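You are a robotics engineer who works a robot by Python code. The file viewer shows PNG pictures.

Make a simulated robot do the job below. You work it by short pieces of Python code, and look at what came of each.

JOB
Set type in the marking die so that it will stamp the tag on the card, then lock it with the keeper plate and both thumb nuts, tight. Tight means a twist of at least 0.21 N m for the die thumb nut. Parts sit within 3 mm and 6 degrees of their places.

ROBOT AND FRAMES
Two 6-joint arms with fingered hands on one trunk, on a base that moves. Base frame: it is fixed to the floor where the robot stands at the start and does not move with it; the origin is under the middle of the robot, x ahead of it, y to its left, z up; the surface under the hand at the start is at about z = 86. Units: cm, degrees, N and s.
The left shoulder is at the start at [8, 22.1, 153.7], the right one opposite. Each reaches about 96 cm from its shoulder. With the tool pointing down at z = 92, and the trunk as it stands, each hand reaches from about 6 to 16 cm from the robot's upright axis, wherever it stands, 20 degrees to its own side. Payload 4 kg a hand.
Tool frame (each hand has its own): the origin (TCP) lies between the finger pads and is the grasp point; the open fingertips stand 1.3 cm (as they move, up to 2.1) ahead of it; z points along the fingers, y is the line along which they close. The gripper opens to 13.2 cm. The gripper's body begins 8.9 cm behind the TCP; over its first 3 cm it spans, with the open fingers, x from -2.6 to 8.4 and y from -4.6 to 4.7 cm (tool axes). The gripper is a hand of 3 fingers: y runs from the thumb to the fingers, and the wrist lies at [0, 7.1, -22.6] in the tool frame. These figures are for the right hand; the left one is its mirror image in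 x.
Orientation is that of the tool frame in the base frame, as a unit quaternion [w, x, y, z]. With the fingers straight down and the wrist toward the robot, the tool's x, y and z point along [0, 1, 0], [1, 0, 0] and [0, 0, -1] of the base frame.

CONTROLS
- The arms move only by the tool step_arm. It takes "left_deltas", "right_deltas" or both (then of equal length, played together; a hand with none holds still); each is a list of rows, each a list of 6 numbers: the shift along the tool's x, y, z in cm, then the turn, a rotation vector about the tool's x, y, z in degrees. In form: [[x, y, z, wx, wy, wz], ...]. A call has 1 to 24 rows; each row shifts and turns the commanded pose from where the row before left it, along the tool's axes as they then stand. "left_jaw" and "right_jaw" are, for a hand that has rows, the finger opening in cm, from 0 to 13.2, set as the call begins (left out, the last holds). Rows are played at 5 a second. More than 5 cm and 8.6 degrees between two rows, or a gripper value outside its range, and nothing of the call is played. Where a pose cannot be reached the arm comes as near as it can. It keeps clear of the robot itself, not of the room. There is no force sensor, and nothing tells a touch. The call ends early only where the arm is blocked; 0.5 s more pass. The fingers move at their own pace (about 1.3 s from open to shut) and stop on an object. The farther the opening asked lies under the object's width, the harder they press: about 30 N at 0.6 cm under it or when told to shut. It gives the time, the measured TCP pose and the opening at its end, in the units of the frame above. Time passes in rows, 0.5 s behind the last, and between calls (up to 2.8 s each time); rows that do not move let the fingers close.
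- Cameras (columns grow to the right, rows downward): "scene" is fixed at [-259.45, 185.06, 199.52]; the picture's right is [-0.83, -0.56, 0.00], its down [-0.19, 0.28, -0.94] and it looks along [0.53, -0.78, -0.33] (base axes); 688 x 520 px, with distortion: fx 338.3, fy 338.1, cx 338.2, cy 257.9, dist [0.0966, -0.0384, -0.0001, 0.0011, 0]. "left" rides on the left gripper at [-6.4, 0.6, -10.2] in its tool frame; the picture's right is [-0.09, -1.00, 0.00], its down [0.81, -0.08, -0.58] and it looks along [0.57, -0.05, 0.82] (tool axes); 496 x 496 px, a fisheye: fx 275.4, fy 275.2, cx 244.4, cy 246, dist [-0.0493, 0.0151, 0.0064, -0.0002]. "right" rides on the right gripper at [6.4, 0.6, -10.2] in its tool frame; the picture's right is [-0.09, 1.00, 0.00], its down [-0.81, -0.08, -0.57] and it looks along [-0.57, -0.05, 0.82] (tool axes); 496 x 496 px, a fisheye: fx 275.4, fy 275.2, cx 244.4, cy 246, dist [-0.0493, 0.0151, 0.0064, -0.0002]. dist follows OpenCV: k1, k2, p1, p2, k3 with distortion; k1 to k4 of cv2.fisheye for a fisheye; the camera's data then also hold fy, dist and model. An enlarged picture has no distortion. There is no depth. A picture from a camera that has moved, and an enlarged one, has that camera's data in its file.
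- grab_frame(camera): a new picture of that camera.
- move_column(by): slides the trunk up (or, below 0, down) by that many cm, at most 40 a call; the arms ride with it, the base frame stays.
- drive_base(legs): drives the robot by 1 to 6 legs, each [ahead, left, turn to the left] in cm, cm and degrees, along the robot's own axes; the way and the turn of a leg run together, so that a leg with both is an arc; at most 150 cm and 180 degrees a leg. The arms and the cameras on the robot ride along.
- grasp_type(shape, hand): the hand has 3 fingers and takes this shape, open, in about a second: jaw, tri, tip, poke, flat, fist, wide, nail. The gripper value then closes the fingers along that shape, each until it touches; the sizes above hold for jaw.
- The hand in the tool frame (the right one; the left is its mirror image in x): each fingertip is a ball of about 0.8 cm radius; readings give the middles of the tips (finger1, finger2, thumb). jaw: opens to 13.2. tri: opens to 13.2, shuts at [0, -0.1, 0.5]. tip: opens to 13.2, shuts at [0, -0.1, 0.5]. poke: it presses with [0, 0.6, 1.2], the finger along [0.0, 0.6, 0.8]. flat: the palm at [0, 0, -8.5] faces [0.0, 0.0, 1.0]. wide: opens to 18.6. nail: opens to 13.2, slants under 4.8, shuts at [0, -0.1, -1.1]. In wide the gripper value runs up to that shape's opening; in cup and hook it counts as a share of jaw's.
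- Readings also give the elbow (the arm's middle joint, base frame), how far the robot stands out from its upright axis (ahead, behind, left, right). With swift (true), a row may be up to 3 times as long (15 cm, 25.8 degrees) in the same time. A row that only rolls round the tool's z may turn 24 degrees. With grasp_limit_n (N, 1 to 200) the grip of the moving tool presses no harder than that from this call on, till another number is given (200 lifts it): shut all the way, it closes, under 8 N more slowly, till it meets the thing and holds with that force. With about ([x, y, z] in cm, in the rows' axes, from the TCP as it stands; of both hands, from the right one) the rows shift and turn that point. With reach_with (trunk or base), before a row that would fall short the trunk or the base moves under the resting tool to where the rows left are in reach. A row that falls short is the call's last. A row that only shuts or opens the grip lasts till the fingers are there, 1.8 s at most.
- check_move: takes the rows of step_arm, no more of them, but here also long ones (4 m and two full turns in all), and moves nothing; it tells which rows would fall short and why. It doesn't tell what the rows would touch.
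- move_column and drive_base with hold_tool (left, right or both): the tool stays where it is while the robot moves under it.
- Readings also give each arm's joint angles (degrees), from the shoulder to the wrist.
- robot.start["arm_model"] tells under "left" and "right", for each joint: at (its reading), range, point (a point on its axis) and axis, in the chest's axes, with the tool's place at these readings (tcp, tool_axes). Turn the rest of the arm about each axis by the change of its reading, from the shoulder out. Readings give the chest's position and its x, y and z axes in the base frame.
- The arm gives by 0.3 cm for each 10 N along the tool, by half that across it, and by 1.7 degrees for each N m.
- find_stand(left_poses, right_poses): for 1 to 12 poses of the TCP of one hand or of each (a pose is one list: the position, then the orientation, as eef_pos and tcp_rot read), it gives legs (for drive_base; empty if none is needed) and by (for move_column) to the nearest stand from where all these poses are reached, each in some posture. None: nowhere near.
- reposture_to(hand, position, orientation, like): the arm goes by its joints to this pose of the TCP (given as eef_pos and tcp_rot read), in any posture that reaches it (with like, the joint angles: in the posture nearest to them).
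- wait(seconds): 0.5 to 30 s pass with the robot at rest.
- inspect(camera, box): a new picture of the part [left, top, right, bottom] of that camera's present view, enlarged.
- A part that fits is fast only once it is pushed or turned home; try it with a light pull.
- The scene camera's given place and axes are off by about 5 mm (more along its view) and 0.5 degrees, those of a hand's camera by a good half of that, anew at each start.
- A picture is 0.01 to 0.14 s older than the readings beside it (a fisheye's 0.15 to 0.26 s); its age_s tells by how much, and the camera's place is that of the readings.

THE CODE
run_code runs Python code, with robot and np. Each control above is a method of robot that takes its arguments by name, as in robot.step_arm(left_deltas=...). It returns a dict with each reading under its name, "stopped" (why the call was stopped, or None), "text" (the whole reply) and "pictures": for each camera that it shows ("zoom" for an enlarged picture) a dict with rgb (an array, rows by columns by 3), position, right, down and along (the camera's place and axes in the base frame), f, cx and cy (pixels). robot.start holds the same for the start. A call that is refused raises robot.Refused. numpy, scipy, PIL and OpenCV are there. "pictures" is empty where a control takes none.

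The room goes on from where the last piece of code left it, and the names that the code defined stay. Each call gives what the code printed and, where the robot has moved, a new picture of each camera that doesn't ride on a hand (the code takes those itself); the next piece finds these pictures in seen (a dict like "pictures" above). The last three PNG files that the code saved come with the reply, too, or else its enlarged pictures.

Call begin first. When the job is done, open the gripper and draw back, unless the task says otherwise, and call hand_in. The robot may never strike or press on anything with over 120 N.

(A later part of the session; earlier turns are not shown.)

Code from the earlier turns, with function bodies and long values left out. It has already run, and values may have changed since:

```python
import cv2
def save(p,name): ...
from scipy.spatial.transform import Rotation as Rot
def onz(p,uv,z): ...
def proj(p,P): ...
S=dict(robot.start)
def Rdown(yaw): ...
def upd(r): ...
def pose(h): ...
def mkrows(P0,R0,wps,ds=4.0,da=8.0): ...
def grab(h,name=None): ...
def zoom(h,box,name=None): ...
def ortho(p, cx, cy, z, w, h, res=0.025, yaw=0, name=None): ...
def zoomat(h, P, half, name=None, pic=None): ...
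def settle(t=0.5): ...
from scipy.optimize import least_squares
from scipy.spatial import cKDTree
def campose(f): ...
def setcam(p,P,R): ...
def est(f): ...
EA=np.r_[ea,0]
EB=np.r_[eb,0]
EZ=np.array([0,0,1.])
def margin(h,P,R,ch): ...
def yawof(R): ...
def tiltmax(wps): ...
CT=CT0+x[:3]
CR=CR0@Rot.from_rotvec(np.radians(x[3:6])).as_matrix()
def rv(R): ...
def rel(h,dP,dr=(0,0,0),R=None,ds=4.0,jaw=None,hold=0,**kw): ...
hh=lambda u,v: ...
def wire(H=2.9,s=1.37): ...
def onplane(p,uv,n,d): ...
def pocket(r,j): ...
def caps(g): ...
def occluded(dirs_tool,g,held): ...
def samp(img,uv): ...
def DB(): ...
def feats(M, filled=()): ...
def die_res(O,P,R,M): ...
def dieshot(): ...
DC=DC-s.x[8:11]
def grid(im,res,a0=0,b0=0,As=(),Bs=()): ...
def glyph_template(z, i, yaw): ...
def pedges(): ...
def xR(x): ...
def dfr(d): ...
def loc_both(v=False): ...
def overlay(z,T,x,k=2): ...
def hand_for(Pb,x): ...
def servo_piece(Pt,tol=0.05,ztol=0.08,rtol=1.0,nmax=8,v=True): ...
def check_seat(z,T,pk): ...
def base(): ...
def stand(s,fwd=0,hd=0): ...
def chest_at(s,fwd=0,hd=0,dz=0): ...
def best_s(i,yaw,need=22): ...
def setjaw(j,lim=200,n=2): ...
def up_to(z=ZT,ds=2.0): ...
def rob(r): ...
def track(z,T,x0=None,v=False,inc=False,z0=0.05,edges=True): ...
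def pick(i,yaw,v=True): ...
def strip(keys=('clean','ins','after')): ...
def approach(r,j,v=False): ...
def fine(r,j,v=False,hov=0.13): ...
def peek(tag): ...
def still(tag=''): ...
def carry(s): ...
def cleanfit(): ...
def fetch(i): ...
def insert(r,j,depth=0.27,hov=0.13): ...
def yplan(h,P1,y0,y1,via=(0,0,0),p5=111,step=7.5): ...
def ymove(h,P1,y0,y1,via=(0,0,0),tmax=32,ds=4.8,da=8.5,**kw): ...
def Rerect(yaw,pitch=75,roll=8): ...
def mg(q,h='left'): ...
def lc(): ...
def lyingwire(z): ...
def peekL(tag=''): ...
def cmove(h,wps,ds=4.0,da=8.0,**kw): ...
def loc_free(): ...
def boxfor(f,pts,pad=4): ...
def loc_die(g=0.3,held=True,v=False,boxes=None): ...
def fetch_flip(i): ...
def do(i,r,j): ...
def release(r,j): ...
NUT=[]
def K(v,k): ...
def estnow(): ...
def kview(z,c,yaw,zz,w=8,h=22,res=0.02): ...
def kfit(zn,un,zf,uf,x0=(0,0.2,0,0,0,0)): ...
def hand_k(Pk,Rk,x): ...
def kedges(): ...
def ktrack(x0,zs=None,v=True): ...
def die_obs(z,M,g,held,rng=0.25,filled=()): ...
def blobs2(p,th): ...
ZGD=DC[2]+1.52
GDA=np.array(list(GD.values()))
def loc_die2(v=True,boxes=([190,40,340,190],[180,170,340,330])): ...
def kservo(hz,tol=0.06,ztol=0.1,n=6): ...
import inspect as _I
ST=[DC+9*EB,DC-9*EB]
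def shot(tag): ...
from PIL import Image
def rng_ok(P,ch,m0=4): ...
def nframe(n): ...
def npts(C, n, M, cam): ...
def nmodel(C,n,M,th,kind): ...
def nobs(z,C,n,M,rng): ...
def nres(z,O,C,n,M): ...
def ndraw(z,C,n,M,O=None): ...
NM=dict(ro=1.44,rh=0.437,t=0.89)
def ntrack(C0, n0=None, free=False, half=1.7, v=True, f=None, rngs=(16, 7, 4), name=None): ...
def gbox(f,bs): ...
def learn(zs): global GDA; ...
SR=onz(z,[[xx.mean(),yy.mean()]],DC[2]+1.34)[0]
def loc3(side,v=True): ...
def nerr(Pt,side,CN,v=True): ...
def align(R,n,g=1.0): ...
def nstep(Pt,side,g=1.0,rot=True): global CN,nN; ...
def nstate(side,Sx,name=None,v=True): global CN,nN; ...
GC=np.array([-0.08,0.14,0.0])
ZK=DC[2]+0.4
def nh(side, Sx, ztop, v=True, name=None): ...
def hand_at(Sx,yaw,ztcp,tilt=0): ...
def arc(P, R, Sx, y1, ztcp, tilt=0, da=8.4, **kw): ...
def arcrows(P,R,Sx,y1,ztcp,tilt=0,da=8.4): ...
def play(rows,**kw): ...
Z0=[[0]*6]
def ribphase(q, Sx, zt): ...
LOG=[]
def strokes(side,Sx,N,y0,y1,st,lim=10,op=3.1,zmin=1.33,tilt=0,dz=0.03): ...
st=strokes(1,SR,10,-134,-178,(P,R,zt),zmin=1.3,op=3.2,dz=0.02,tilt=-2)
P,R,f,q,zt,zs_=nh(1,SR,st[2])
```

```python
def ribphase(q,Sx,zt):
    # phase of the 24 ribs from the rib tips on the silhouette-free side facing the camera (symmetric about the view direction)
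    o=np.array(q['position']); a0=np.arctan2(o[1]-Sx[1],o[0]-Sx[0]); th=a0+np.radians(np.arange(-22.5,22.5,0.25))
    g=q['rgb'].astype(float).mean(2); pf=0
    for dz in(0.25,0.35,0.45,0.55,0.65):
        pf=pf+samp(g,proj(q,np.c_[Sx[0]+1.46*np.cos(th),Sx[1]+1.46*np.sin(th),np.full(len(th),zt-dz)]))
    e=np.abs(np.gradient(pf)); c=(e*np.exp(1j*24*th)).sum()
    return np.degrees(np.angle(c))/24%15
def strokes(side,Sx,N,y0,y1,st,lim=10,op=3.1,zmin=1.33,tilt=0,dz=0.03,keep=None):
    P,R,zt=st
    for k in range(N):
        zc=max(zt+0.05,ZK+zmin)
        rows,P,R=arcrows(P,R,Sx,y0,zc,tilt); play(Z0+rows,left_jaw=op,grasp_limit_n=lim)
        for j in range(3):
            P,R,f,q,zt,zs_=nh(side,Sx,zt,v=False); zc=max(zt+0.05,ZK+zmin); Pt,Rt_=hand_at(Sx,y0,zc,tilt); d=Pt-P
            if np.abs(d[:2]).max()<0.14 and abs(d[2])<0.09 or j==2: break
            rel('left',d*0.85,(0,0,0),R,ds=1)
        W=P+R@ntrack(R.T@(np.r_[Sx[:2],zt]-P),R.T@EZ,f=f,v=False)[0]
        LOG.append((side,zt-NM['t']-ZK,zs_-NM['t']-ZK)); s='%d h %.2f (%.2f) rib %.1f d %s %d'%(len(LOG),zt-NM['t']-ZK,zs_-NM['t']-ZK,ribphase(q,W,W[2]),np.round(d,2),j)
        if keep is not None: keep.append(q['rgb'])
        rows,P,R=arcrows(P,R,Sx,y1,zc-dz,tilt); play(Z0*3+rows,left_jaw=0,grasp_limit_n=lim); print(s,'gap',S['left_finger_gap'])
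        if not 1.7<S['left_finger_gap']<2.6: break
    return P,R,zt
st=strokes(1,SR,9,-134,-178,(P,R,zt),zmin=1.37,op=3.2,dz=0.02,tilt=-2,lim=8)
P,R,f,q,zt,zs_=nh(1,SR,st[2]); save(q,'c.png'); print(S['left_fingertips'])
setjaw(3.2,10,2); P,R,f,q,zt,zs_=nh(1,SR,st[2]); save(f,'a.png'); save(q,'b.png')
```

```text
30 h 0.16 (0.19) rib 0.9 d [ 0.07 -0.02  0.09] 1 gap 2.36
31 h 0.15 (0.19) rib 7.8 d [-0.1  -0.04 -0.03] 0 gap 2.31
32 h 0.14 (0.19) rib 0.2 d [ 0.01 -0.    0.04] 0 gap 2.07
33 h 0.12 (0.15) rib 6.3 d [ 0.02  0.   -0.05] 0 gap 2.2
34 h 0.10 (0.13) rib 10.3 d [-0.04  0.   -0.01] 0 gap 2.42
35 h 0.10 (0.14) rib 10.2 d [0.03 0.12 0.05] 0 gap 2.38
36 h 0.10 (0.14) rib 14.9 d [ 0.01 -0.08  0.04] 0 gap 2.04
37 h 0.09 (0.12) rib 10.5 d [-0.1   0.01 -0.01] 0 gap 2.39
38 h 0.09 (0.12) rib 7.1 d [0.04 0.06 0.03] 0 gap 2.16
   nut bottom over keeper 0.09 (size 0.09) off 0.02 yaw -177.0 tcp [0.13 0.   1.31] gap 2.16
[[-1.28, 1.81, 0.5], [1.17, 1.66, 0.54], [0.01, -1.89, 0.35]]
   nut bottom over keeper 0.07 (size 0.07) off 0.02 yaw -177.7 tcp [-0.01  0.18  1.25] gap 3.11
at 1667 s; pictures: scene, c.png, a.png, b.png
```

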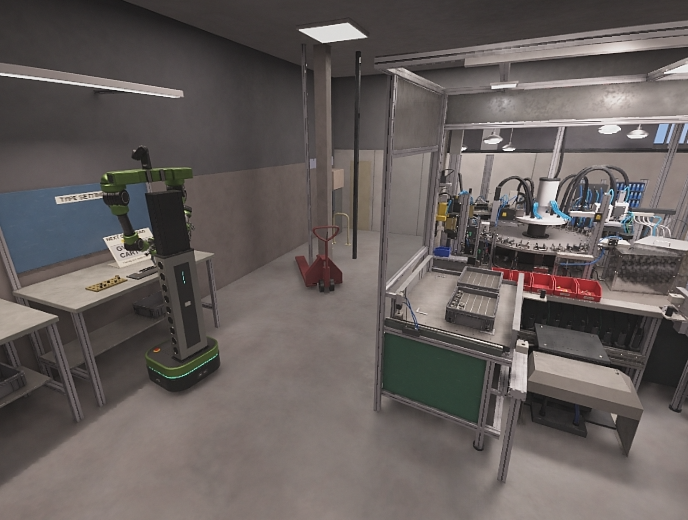

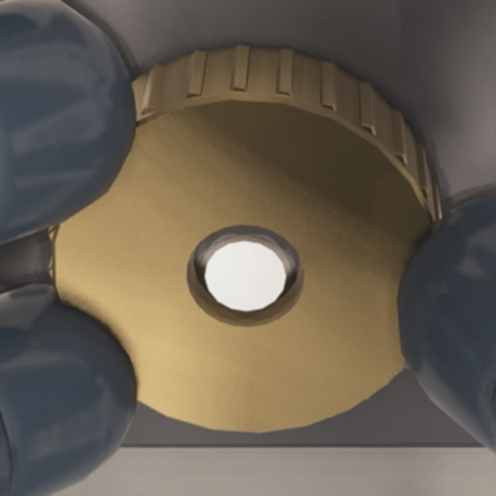

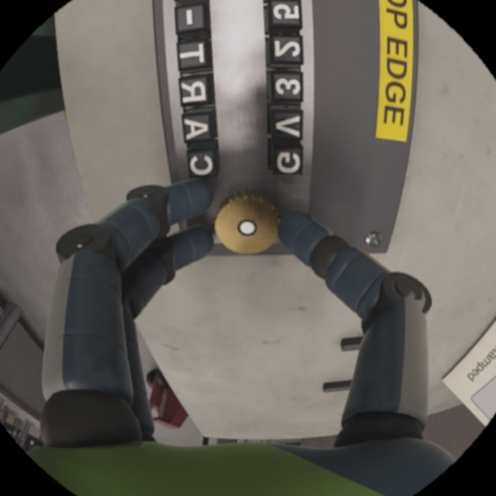

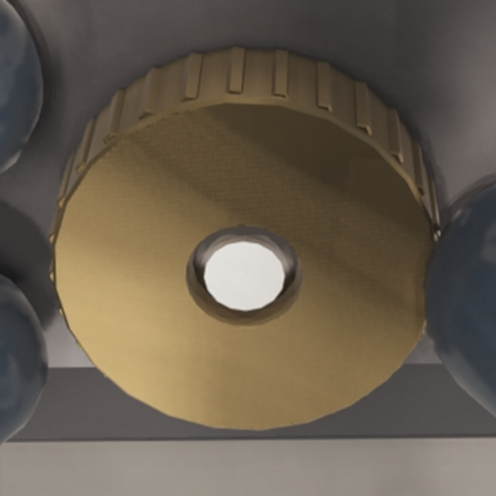

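```python
ZK=DC[2]+0.49
def loc4(side):
    settle(); f=grab('left'); P,R=est(f); setcam(f,P,R); s=-1 if side==1 else 1
    zs=[zoom('left',b) for b in (gbox(f,(s*6.8,s*2.2)),gbox(f,(s*2.2,-s*2.3)))]; O=[]
    for z in zs:
        setcam(z,P,R); best=max((blobs2(z,th) for th in(85,100,120,145)),key=len)
        if not len(best): continue
        d,i=cKDTree(GDA[:,:2]).query(onz(z,best,ZGD)[:,:2])
        O+=[(i[k],(best[k,0]-z['cx'])/z['f'],(best[k,1]-z['cy'])/z['f']) for k in range(len(d)) if d[k]<0.45]
    O=np.array(O).reshape(-1,3)
    def rs(x):
        R2=Rot.from_rotvec(np.radians(x[3:])).as_matrix()@R; c=(GDA[O[:,0].astype(int)]-(P+x[:3]+R2@CT))@(R2@CR)
        return np.r_[rob((c[:,:2]/c[:,2:]-O[:,1:]).ravel()/0.0008),x[:3]/0.1,x[3:5]/0.07,x[5]/0.3]
    s=least_squares(rs,np.zeros(6)); P2=P+s.x[:3]; R2=Rot.from_rotvec(np.radians(s.x[3:])).as_matrix()@R; setcam(f,P2,R2)
    return P2,R2,f
def look(side,Sx,tag='',keep=None):
    P,R,f=loc4(side); zt=ZK+NM['t']
    C,n,z=ntrack(R.T@(np.r_[Sx[:2],zt]-P),R.T@EZ,f=f,v=False); q=dict(z); setcam(q,P,R); W=P+R@C
    ph=ribphase(q,W,W[2]); ax=R.T@(np.r_[Sx[:2],zt]-P)
    print('%-7s yaw %.2f (read %.2f) rib %.1f axis-in-tool %s h %.2f gap %.2f'%(tag,yawof(R),yawof(pose('left')[1]),ph,np.round(ax,2),W[2]-zt,S['left_finger_gap']),np.round(np.array(S['left_fingertips']),1).tolist())
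    if keep is not None: keep.append(q['rgb'])
    return P,R,f,q
rel('left',(0,0,0.2),ds=0.5); P,R,f,q=look(1,SR,'up')
rows,P,R=arcrows(P,R,SR,-136,ZK+1.33,-2); play(rows,left_jaw=3.2)
def centre(side,Sx,yaw,z,tilt,keep=None):
    for j in range(4):
        P,R,f,q=look(side,Sx,'open'); Pt,Rt_=hand_at(Sx,yaw,z,tilt); d=Pt-P
        if np.abs(d[:2]).max()<0.09 and abs(d[2])<0.05 or j==3: break
        u=d*0.8
        if np.linalg.norm(u)<0.07: u*=0.07/np.linalg.norm(u)
        rel('left',u,(0,0,0),R,ds=1)
    if keep is not None: keep.append(q['rgb'])
    return P,R,f,q
K=[]; P,R,f,q=centre(1,SR,-136,ZK+1.33,-2,K)
setjaw(0,15,2); P,R,f,q=look(1,SR,'grip',K)
for y in(-144,-152,-160):
    rows,P,R=arcrows(P,R,SR,y,ZK+1.33,-2); play(rows); P,R,f,q=look(1,SR,'turn',K)
setjaw(3.2,15,2); P,R,f,q=look(1,SR,'release',K)
Image.fromarray(np.vstack([np.hstack(K[:3]),np.hstack(K[3:6])])).save('a.png')
```

```text
up      yaw -177.73 (read -177.73) rib 10.7 axis-in-tool [ 0.17 -0.14  0.38] h -0.04 gap 3.17 [[-1.2, 2.3, 0.6], [1.2, 2.2, 0.5], [-0.0, -2.6, 0.4]]
open    yaw -136.05 (read -135.90) rib 3.8 axis-in-tool [-0.24  0.27  0.41] h 0.01 gap 3.14 [[-1.2, 2.3, 0.6], [1.2, 2.2, 0.5], [0.0, -2.5, 0.3]]
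open    yaw -135.99 (read -135.80) rib 3.9 axis-in-tool [-0.04  0.18  0.37] h 0.02 gap 3.15 [[-1.2, 2.3, 0.6], [1.2, 2.2, 0.5], [0.0, -2.4, 0.3]]
open    yaw -135.92 (read -135.91) rib 4.0 axis-in-tool [-0.03  0.11  0.31] h 0.02 gap 3.15 [[-1.3, 2.3, 0.6], [1.2, 2.2, 0.5], [-0.0, -2.3, 0.3]]
open    yaw -135.95 (read -136.06) rib 3.9 axis-in-tool [-0.03  0.08  0.36] h 0.01 gap 3.08 [[-1.2, 2.4, 0.7], [1.2, 2.2, 0.5], [-0.0, -2.3, 0.3]]
grip    yaw -135.85 (read -135.91) rib 3.9 axis-in-tool [-0.02  0.11  0.36] h 0.03 gap 2.16 [[-1.1, 1.7, 0.6], [1.2, 1.6, 0.5], [-0.0, -1.9, 0.3]]
turn    yaw -143.61 (read -143.64) rib 1.9 axis-in-tool [-0.08  0.13  0.4 ] h 0.04 gap 2.13 [[-1.2, 1.8, 0.7], [1.2, 1.6, 0.5], [-0.0, -1.9, 0.3]]
turn    yaw -152.24 (read -152.16) rib 2.7 axis-in-tool [-0.27  0.08  0.51] h 0.01 gap 2.02 [[-1.2, 1.9, 0.6], [1.1, 1.5, 0.5], [0.0, -1.9, 0.3]]
turn    yaw -160.20 (read -160.20) rib 7.1 axis-in-tool [-0.04  0.1   0.51] h -0.04 gap 2.14 [[-1.2, 1.7, 0.5], [1.3, 1.5, 0.5], [0.0, -1.9, 0.3]]
release yaw -160.28 (read -160.21) rib 8.7 axis-in-tool [0.13 0.11 0.38] h 0.00 gap 3.10 [[-1.1, 2.4, 0.6], [1.2, 2.2, 0.6], [0.0, -2.5, 0.2]]
at 1681 s; pictures: scene, a.png
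```

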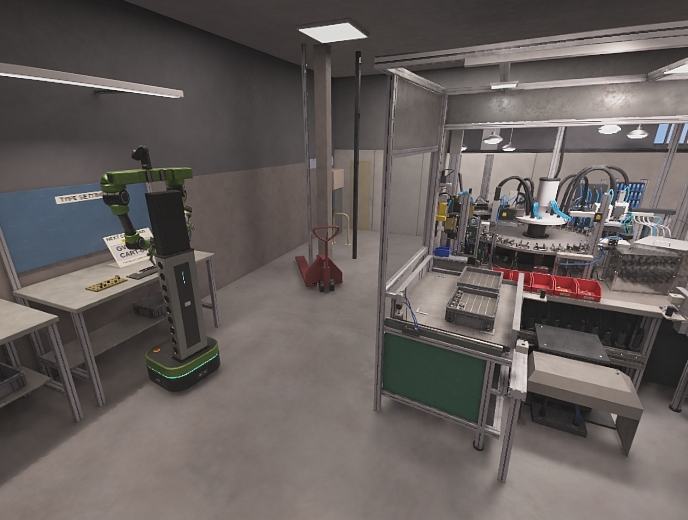

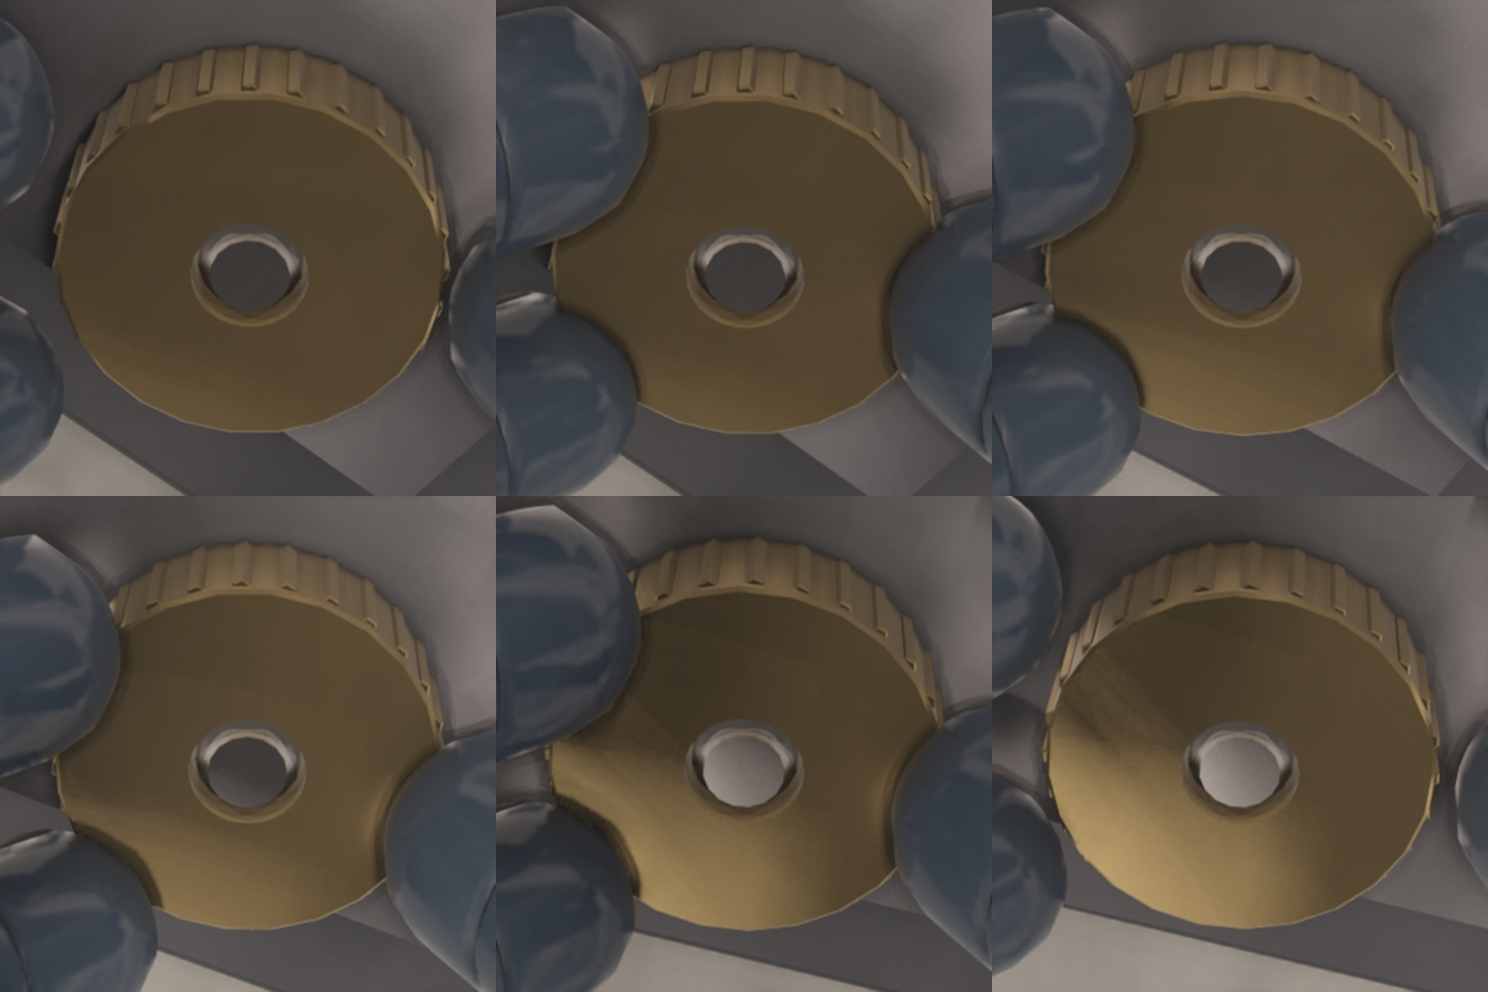

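```python
def tstroke(side,Sx,y0,y1,lim,z=1.27,tilt=-3.5,st=None,K=None,da=8.4,push=0.0,back=True):
    P,R=st
    rows,P,R=arcrows(P,R,Sx,y0,ZK+1.5,tilt); play(rows,left_jaw=3.3,grasp_limit_n=30)
    P,R,f,q=centre(side,Sx,y0,ZK+1.5,tilt,K)
    Pt,_=hand_at(Sx,y0,ZK+z,tilt); rel('left',(Pt-P)*[0.5,0.5,1],(0,0,0),R,ds=1)
    P,R,f,q=look(side,Sx,'down')
    setjaw(0,lim,2); P1,R1,f,q=look(side,Sx,'grip',K)
    rows,P2,R2=arcrows(P,R,Sx,y1,ZK+z-push,tilt,da); play(rows); y_end=yawof(pose('left')[1]); f0=grab('left'); print('   at end: read %.2f pic %.2f'%(y_end,yawof(campose(f0)[1])))
    look(side,Sx,'hold',K); look(side,Sx,'hold2')
    setjaw(3.3,30,2); P,R,f,q=look(side,Sx,'release',K)
    rel('left',(0,0,ZK+1.5-P[2]),ds=1); P,R,f,q=look(side,Sx,'up',K)
    if back:
        rows,P,R=arcrows(P,R,Sx,y0,ZK+1.5,tilt); play(rows); P,R,f,q=look(side,Sx,'back',K)
    return P,R
rel('left',(0,0,0.2),ds=1); P,R,f,q=look(1,SR,'up')
K=[]; st=tstroke(1,SR,-138,-168,30,st=(P,R),K=K)
Image.fromarray(np.vstack([np.hstack(K[:3]),np.hstack(K[3:6])])).save('a.png')
```

```text
up      yaw -160.27 (read -160.21) rib 7.3 axis-in-tool [0.21 0.12 0.46] h 0.01 gap 3.12 [[-1.1, 2.4, 0.6], [1.2, 2.2, 0.6], [-0.1, -2.6, 0.4]]
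open    yaw -137.91 (read -137.94) rib 2.2 axis-in-tool [-0.16  0.09  0.57] h 0.02 gap 3.35 [[-1.1, 2.6, 0.6], [1.2, 2.4, 0.6], [-0.1, -2.6, 0.4]]
down    yaw -137.99 (read -137.79) rib 2.4 axis-in-tool [-0.12  0.04  0.51] h 0.01 gap 3.25 [[-1.1, 2.6, 0.6], [1.2, 2.4, 0.6], [-0.1, -2.6, 0.4]]
grip    yaw -137.89 (read -137.94) rib 2.3 axis-in-tool [-0.17  0.03  0.67] h 0.02 gap 1.99 [[-1.2, 1.5, 0.5], [1.2, 1.3, 0.5], [0.0, -1.2, 0.1]]
   at end: read -167.00 pic -167.01
hold    yaw -167.03 (read -167.00) rib 3.8 axis-in-tool [-0.17  0.03  0.67] h -0.02 gap 1.99 [[-1.2, 1.5, 0.5], [1.2, 1.3, 0.5], [0.0, -1.2, 0.1]]
hold2   yaw -167.04 (read -167.00) rib 3.8 axis-in-tool [-0.17  0.03  0.67] h -0.01 gap 1.99 [[-1.2, 1.5, 0.5], [1.2, 1.3, 0.5], [0.0, -1.2, 0.1]]
release yaw -167.94 (read -167.90) rib 4.2 axis-in-tool [-0.08  0.13  0.38] h 0.01 gap 3.32 [[-1.2, 2.5, 0.5], [1.2, 2.5, 0.5], [0.1, -2.6, 0.4]]
up      yaw -167.94 (read -167.82) rib 4.4 axis-in-tool [-0.04 -0.02  0.62] h 0.01 gap 3.35 [[-1.2, 2.5, 0.5], [1.2, 2.5, 0.5], [-0.0, -2.5, 0.4]]
back    yaw -138.13 (read -138.16) rib 4.4 axis-in-tool [-0.17  0.29  0.56] h 0.01 gap 3.39 [[-1.2, 2.5, 0.5], [1.2, 2.5, 0.5], [-0.0, -2.5, 0.4]]
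at 1694 s; pictures: scene, a.png
```

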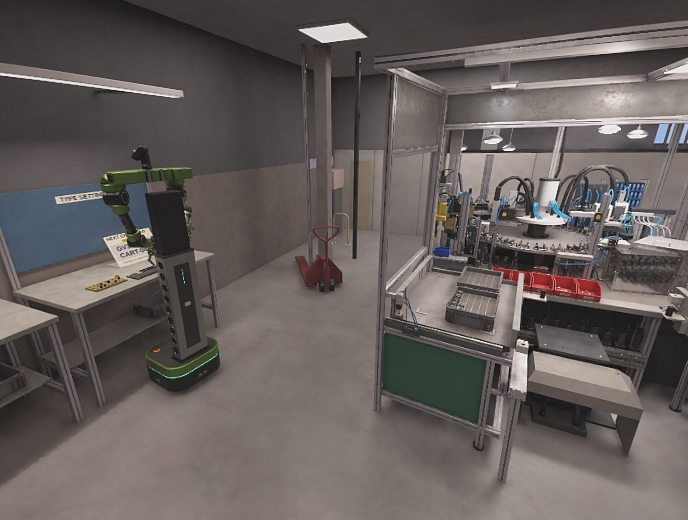

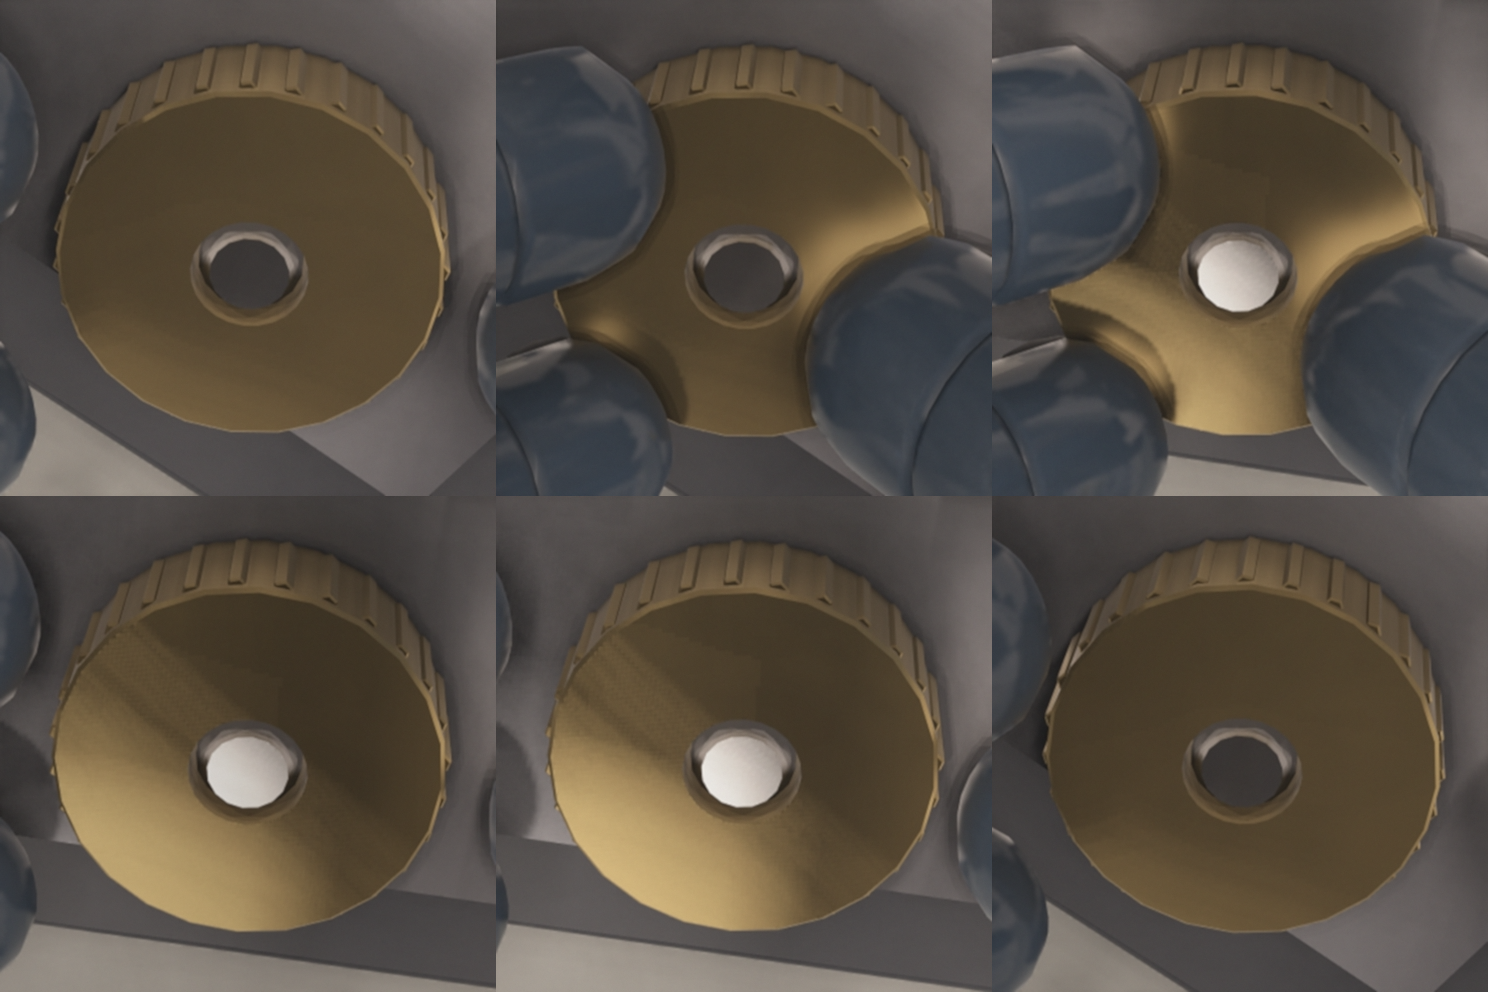

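```python
K=[]; st=tstroke(1,SR,-138,-144,30,z=1.24,st=st,K=K)
Image.fromarray(np.vstack([np.hstack(K[:3]),np.hstack(K[3:6])])).save('a.png')
```

```text
open    yaw -138.12 (read -138.06) rib 4.8 axis-in-tool [-0.08  0.05  0.59] h 0.03 gap 3.39 [[-1.2, 2.5, 0.5], [1.2, 2.5, 0.5], [-0.0, -2.5, 0.4]]
down    yaw -138.07 (read -137.95) rib 4.6 axis-in-tool [-0.13  0.1   0.5 ] h 0.01 gap 3.39 [[-1.2, 2.5, 0.5], [1.2, 2.5, 0.5], [-0.0, -2.5, 0.4]]
grip    yaw -138.15 (read -138.05) rib 4.7 axis-in-tool [-0.38  0.08  0.67] h 0.03 gap 2.00 [[-1.2, 1.6, 0.4], [1.2, 1.1, 0.4], [0.0, -1.4, 0.1]]
   at end: read -142.86 pic -142.84
hold    yaw -142.85 (read -142.86) rib 4.0 axis-in-tool [-0.43  0.12  0.7 ] h 0.04 gap 1.99 [[-1.2, 1.6, 0.4], [1.2, 1.1, 0.4], [0.0, -1.3, 0.1]]
hold2   yaw -142.85 (read -142.86) rib 4.1 axis-in-tool [-0.43  0.12  0.7 ] h 0.04 gap 1.99 [[-1.2, 1.6, 0.4], [1.2, 1.1, 0.4], [0.0, -1.3, 0.1]]
release yaw -143.57 (read -143.49) rib 4.7 axis-in-tool [-0.02 -0.02  0.53] h 0.02 gap 3.31 [[-1.2, 2.5, 0.6], [1.1, 2.5, 0.5], [-0.0, -2.7, 0.4]]
up      yaw -143.58 (read -143.64) rib 4.4 axis-in-tool [-0.02  0.06  0.56] h -0.00 gap 3.30 [[-1.2, 2.5, 0.6], [1.1, 2.5, 0.5], [-0.0, -2.6, 0.4]]
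back    yaw -138.44 (read -138.41) rib 4.5 axis-in-tool [-0.07  0.17  0.58] h 0.02 gap 3.36 [[-1.2, 2.5, 0.6], [1.1, 2.5, 0.5], [0.0, -2.6, 0.4]]
at 1704 s; pictures: scene, a.png
```

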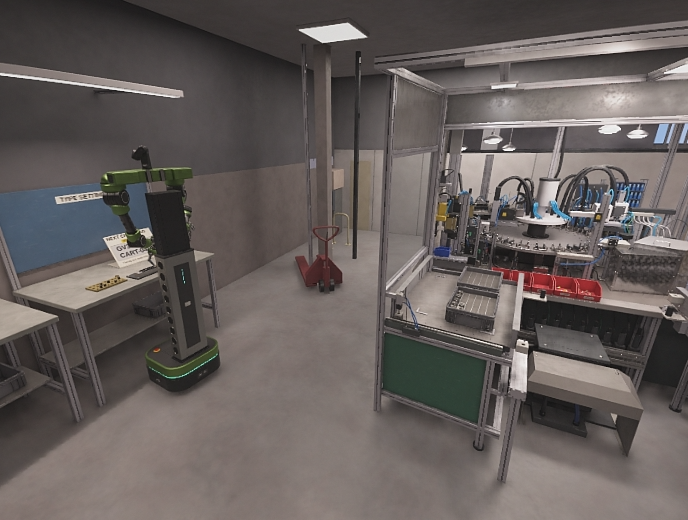

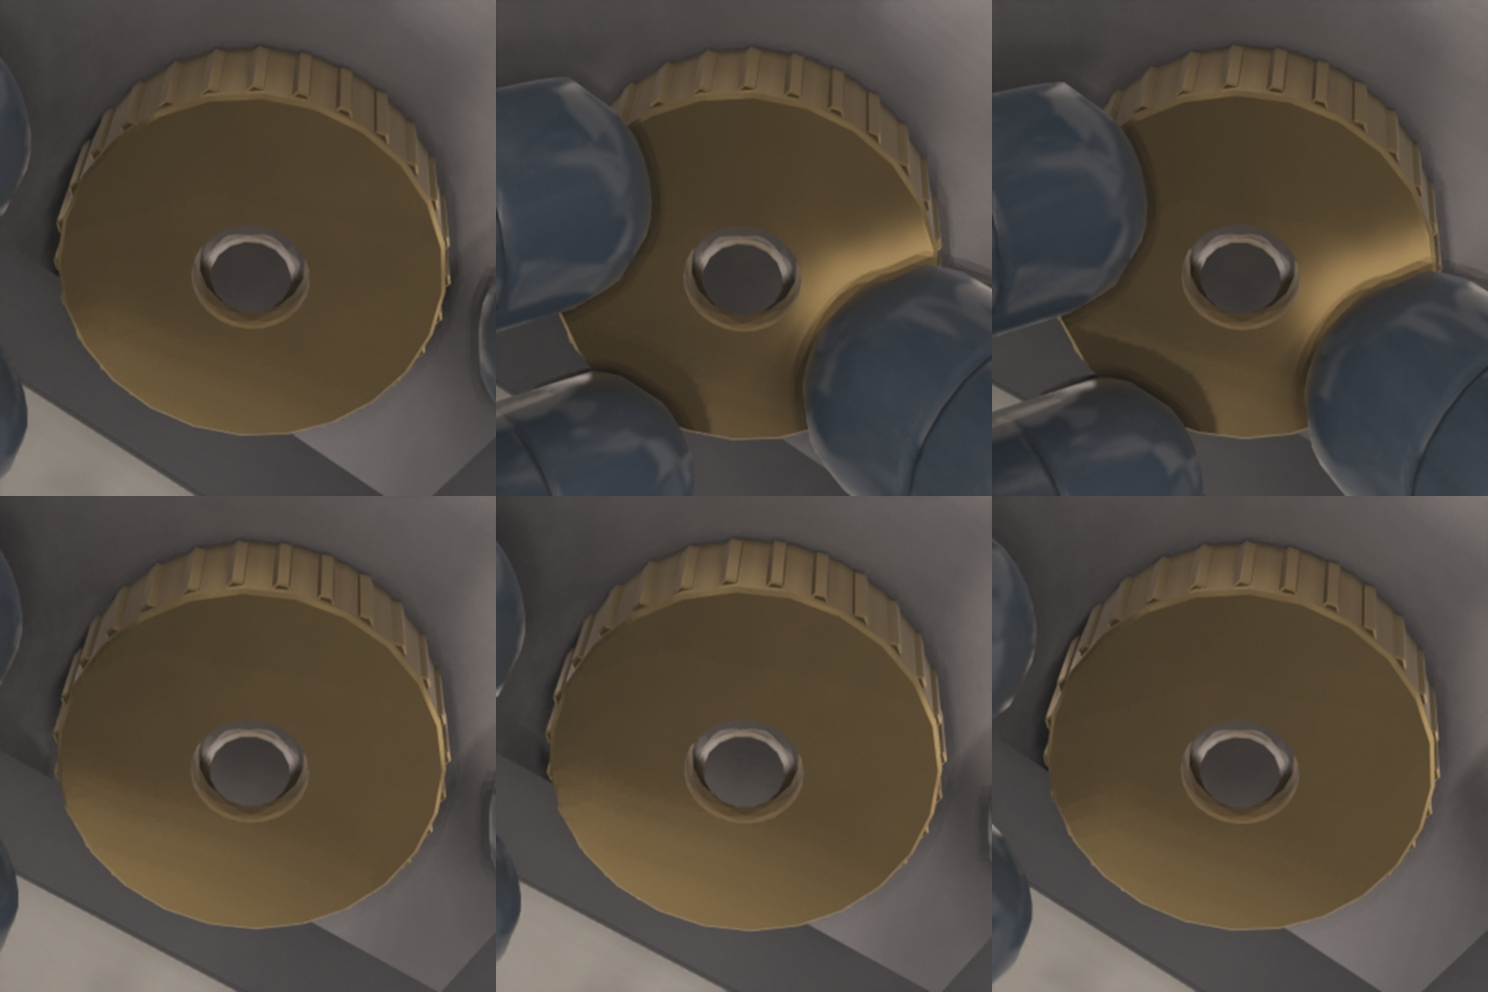

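```python
rel('left',(0,0,3),ds=1.5)
cmove('left',[(ST[1]+12*EB+4*EA+[0,0,5.0],Rdown(-160))],ds=3)
P,R,f=estnow(); z=zoomat('left',ST[1]+[0,0,0.8],2.2,pic=f); save(z,'a.png')
cmove('left',[(np.array([46,59,98.]),Rdown(-150))],ds=4)
P,R,f=estnow()
z=zoomat('left',[46,62,87],7,pic=f); setcam(z,P,R)
im=ortho(z,46,62,88.1,16,16,res=0.025); Image.fromarray(im).save('b.png'); save(f,'c.png')
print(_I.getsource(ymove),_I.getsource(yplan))
```

```text
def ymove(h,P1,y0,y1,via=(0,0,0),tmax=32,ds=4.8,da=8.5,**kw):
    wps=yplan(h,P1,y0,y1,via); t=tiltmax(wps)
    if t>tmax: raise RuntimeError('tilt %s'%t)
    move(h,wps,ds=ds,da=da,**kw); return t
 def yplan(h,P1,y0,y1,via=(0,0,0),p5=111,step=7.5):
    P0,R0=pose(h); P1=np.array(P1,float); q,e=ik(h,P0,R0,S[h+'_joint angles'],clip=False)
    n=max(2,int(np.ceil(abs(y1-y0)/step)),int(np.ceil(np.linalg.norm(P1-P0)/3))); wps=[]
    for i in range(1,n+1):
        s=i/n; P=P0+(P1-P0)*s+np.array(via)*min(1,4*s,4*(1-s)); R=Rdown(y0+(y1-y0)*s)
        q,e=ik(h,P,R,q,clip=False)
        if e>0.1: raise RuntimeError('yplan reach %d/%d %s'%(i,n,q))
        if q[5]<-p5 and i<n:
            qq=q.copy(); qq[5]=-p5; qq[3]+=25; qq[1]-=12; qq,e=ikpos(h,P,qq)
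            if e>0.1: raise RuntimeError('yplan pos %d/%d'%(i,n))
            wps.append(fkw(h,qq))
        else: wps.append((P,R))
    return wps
at 1709 s; pictures: scene, a.png, b.png, c.png
```

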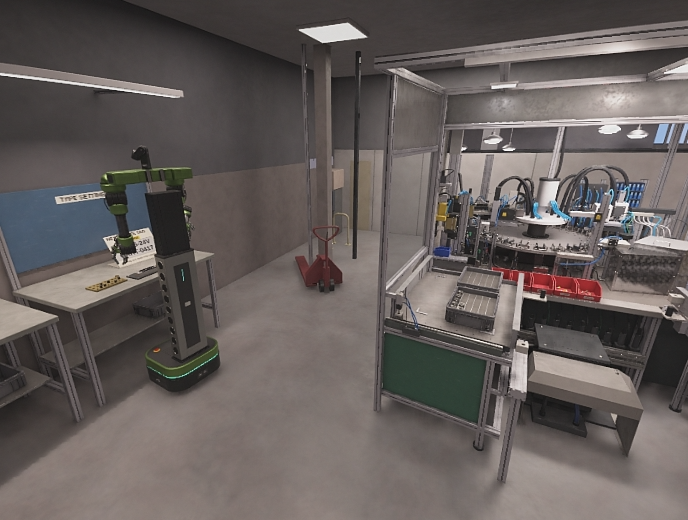

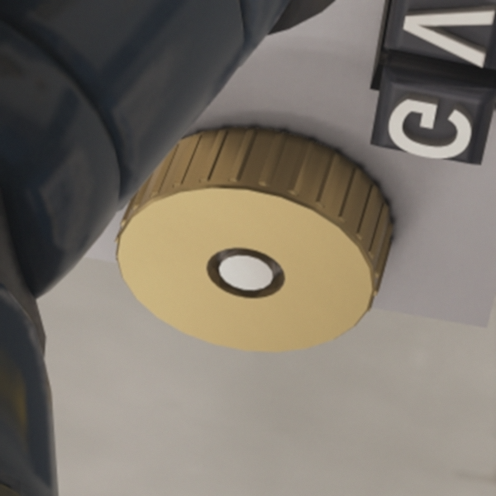

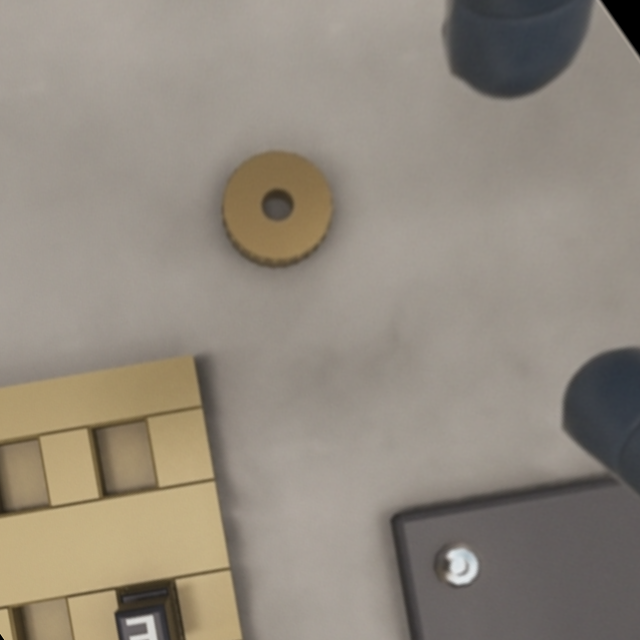

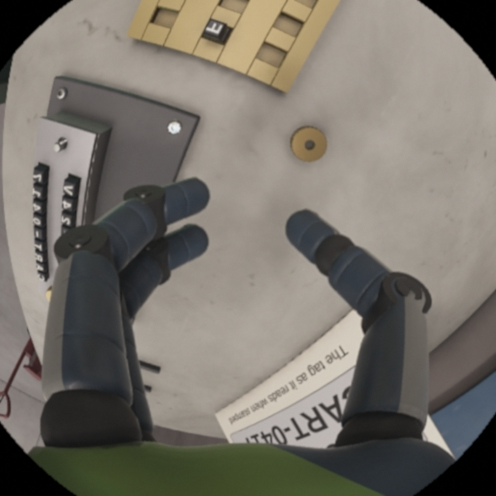

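```python
rel('left',(0,0,4),ds=2)
print(stand(14,5)); P,R=pose('left'); print(P,yawof(R),pose('right')[0])
y0=yawof(R); tgt=np.array([49.25,63,98.])
for via in [(0,0,4),(-5,0,4),(-8,0,6)]:
    try:
        w=yplan('left',tgt,y0,197,via); print(via,tiltmax(w),min(p[0][2] for p in w),max(p[0][0] for p in w))
    except Exception as e: print(via,e)
ch=(np.array(S['chest position']),np.array(S['chest axes']).T)
ch=chest_at(14,5)
print([round(margin('left',p,Rdown(y),ch)[0],1) for p,y in(([49.25,63,87.4],197),(ST[0]+[0,0,1.5],198),(ST[0]+[0,0,1.5],154))])
```

```text
[ 2.2  15.35  1.2 ]
[ 51.72  26.88 102.19] -150.10058952902267 [ 44.42 -29.26 116.9 ]
(0, 0, 4) 35.37630262945648 98.0 51.66744680851064
(-5, 0, 4) 34.97533123735057 98.0 51.24191489361702
(-8, 0, 6) 36.97699200131539 98.0 50.986595744680855
[np.float64(23.0), np.float64(28.8), np.float64(37.8)]
at 1713 s; pictures: scene
```

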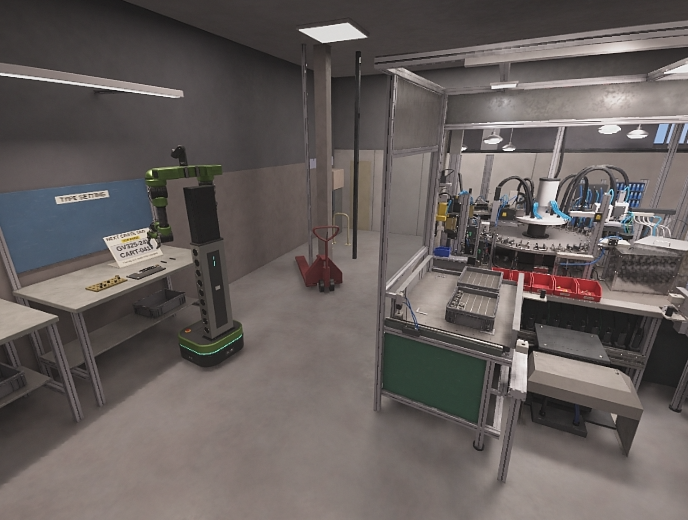

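```python
w=yplan('left',tgt,y0,197,(-3,0,0)); print(tiltmax(w))
print(ymove('left',tgt,y0,197,(-3,0,0),tmax=36,jaw=4.0))
print(pose('left')[0],S['left_joint angles'])
RN=Rdown(197)@Rot.from_rotvec([np.radians(-2.5),0,0]).as_matrix()
cmove('left',[(np.array([49.25,63,91.5]),RN)],ds=3)
P,R,f=estnow(); C,n,z=ntrack(R.T@(np.array([49.25,63,87.03])-P),R.T@EZ,f=f,name='b.png'); print(P,P+R@C); save(f,'a.png')
```

```text
29.6781630543155
29.6781630543155
[49.17 63.05 97.88] [34.8, 2.9, 0.0, 92.6, 14.6, -57.8, 157.5]
  nut [ 0.01 -0.33  4.54] [-0.3  2.5] 99 0.33 gap 3.82
[49.16 62.95 91.59] [49.28 63.01 87.04]
at 1728 s; pictures: scene, b.png, a.png
```

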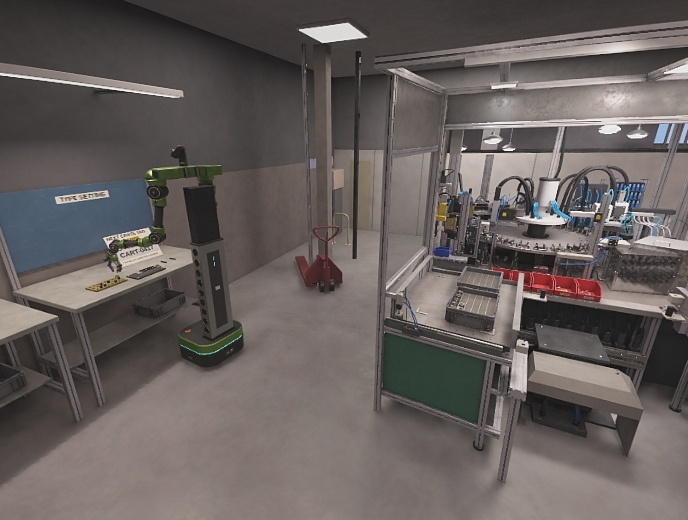

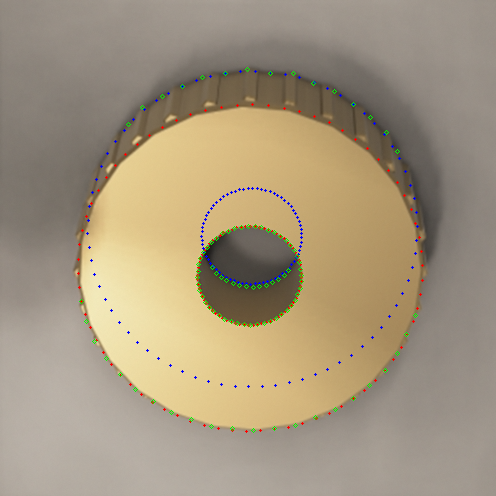

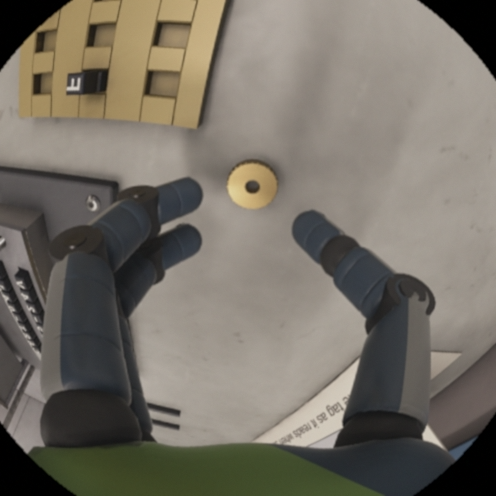

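```python
NUT[0]=P+R@C
cmove('left',[(np.array([49.25,63,96.]),RN),(ST[0]+[0,0,6.0],RN)],ds=4,jaw=2.3)
cmove('left',[(ST[0]+[0,0,3.6],RN)],ds=2)
f=grab('left'); P,R=est(f); setcam(f,P,R); bx=[gbox(f,(6.8,2.2)),gbox(f,(2.2,-2.3))]; print(np.round(bx))
P2,R2,zs,f=loc_die2(boxes=bx); ims=[]
for z in zs:
    best=max((blobs2(z,th) for th in(85,100,120,145)),key=len); im=z['rgb'].copy()
    for p in best: cv2.circle(im,(int(p[0]),int(p[1])),3,(255,0,0),-1)
    ims.append(im); print([(np.round(dfr(g-DC)[:2],2).tolist(),round(float(np.linalg.norm(GDA-g,axis=1).min()),2)) for g in onz(z,best,ZGD)])
z=zoomat('left',ST[0]+[0,0,1.3],0.8,pic=f); setcam(z,P2,R2); c0=proj(z,ST[0]+[0,0,1.34])[0]; print(c0)
im=z['rgb'].copy(); cv2.circle(im,(int(c0[0]),int(c0[1])),2,(255,0,0),-1)
Image.fromarray(np.hstack(ims+[im])).save('b.png'); save(f,'a.png')
```

```text
[[188. 236. 277. 307.]
 [185. 294. 257. 344.]]
  die2 14 14 0.32 [-0.07 -0.1   0.06]
[([1.73, 6.0], 0.01), ([-1.71, 4.48], 1.43), ([1.66, 4.55], 0.0), ([-1.69, 3.04], 0.0), ([1.68, 2.99], 0.0), ([-1.68, 1.53], 0.01), ([1.71, 1.52], 0.02)]
[([-1.68, 1.53], 0.01), ([1.72, 1.51], 0.01), ([-1.68, 0.04], 1.5), ([1.72, 0.02], 0.01), ([-1.57, -1.5], 0.02), ([1.69, -1.47], 0.01), ([-1.68, -3.02], 0.01), ([1.69, -2.93], 0.01), ([-1.76, -4.47], 0.02)]
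[246.98 253.17]
at 1731 s; pictures: scene, b.png, a.png
```

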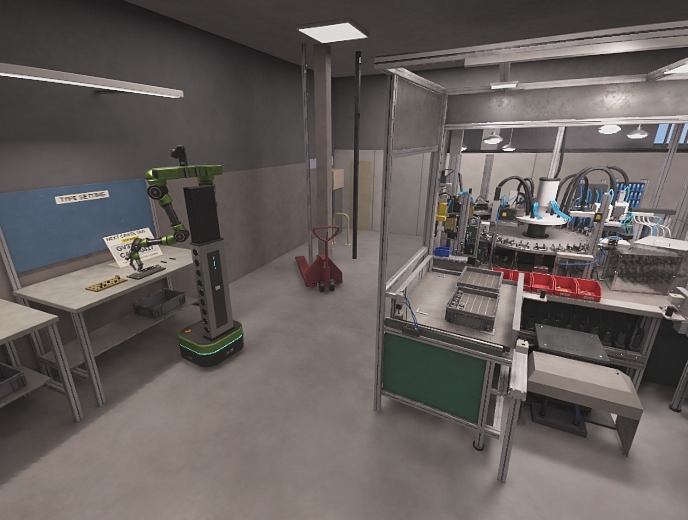

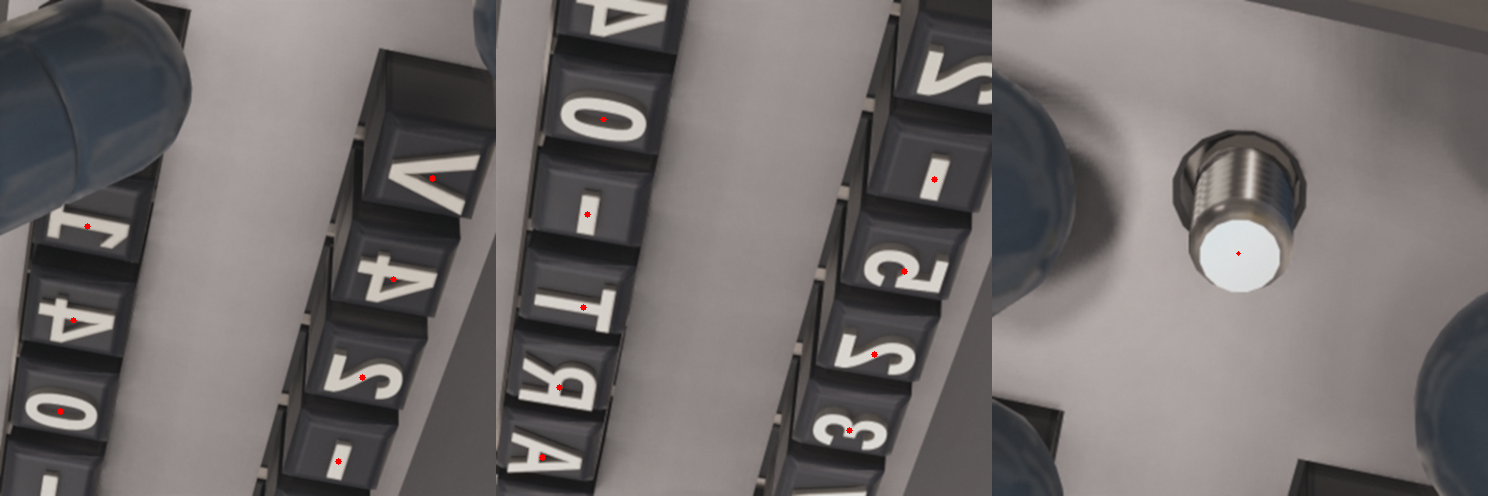

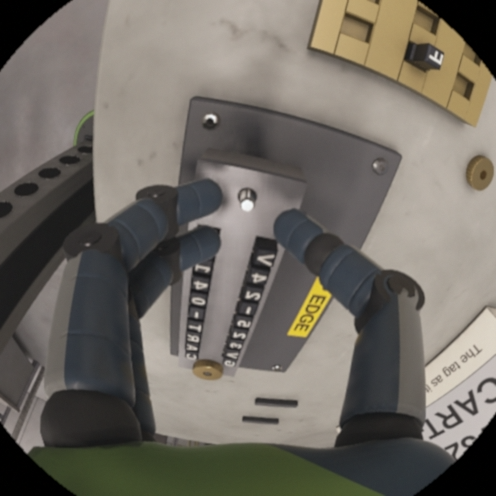

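```python
SL=onz(z,[[248,256]],DC[2]+1.34)[0]; print(dfr(SL-DC))
GDA=np.vstack([GDA,DC-1.68*EA+0.04*EB+(ZGD-DC[2])*EZ])
cmove('left',[(ST[0]+[0,0,6.0],RN),(np.r_[NUT[0][:2],95.5],RN)],ds=4,jaw=3.9)
cmove('left',[(np.r_[NUT[0][:2],89.0],RN)],ds=2)
for tz in(1.4,1.4):
    P,R,f=estnow(); C,n,z=ntrack(R.T@(NUT[0]-P),R.T@EZ,f=f); NUT[0]=P+R@C
    d=R@(C-np.array([-0.08,0.14,0.35]))+[0,0,tz-0.35]
    if np.abs(d).max()<0.1: break
    rel('left',d,rv(RN@R.T),R,ds=1)
P,R,f=estnow(); C,n,z=ntrack(R.T@(NUT[0]-P),R.T@EZ,f=f)
rel('left',R@(C-np.array([-0.08,0.14,0.30])),(0,0,0),R,ds=0.6)
P,R,f=estnow(); C,n,z=ntrack(np.array([-0.08,0.14,0.30]),R.T@EZ,f=f,name='b.png'); print(P,S['left_fingertips']); save(f,'a.png')
```

```text
[0.01 8.98 1.34]
  nut [ 0.12 -0.01  1.93] [0.2 2.7] 100 0.34 gap 3.88
  nut [0.02 0.17 1.5 ] [0.1 2.2] 101 0.38 gap 3.88
  nut [-0.03  0.05  1.34] [-0.3  2.9] 101 0.35 gap 3.88
  nut [-0.06  0.11  0.47] [-0.3  2.7] 101 0.33 gap 3.78
[49.37 62.94 87.5 ] [[-1.25, 2.64, 0.52], [1.18, 2.76, 0.51], [0.0, -2.86, 0.39]]
at 1738 s; pictures: scene, b.png, a.png
```

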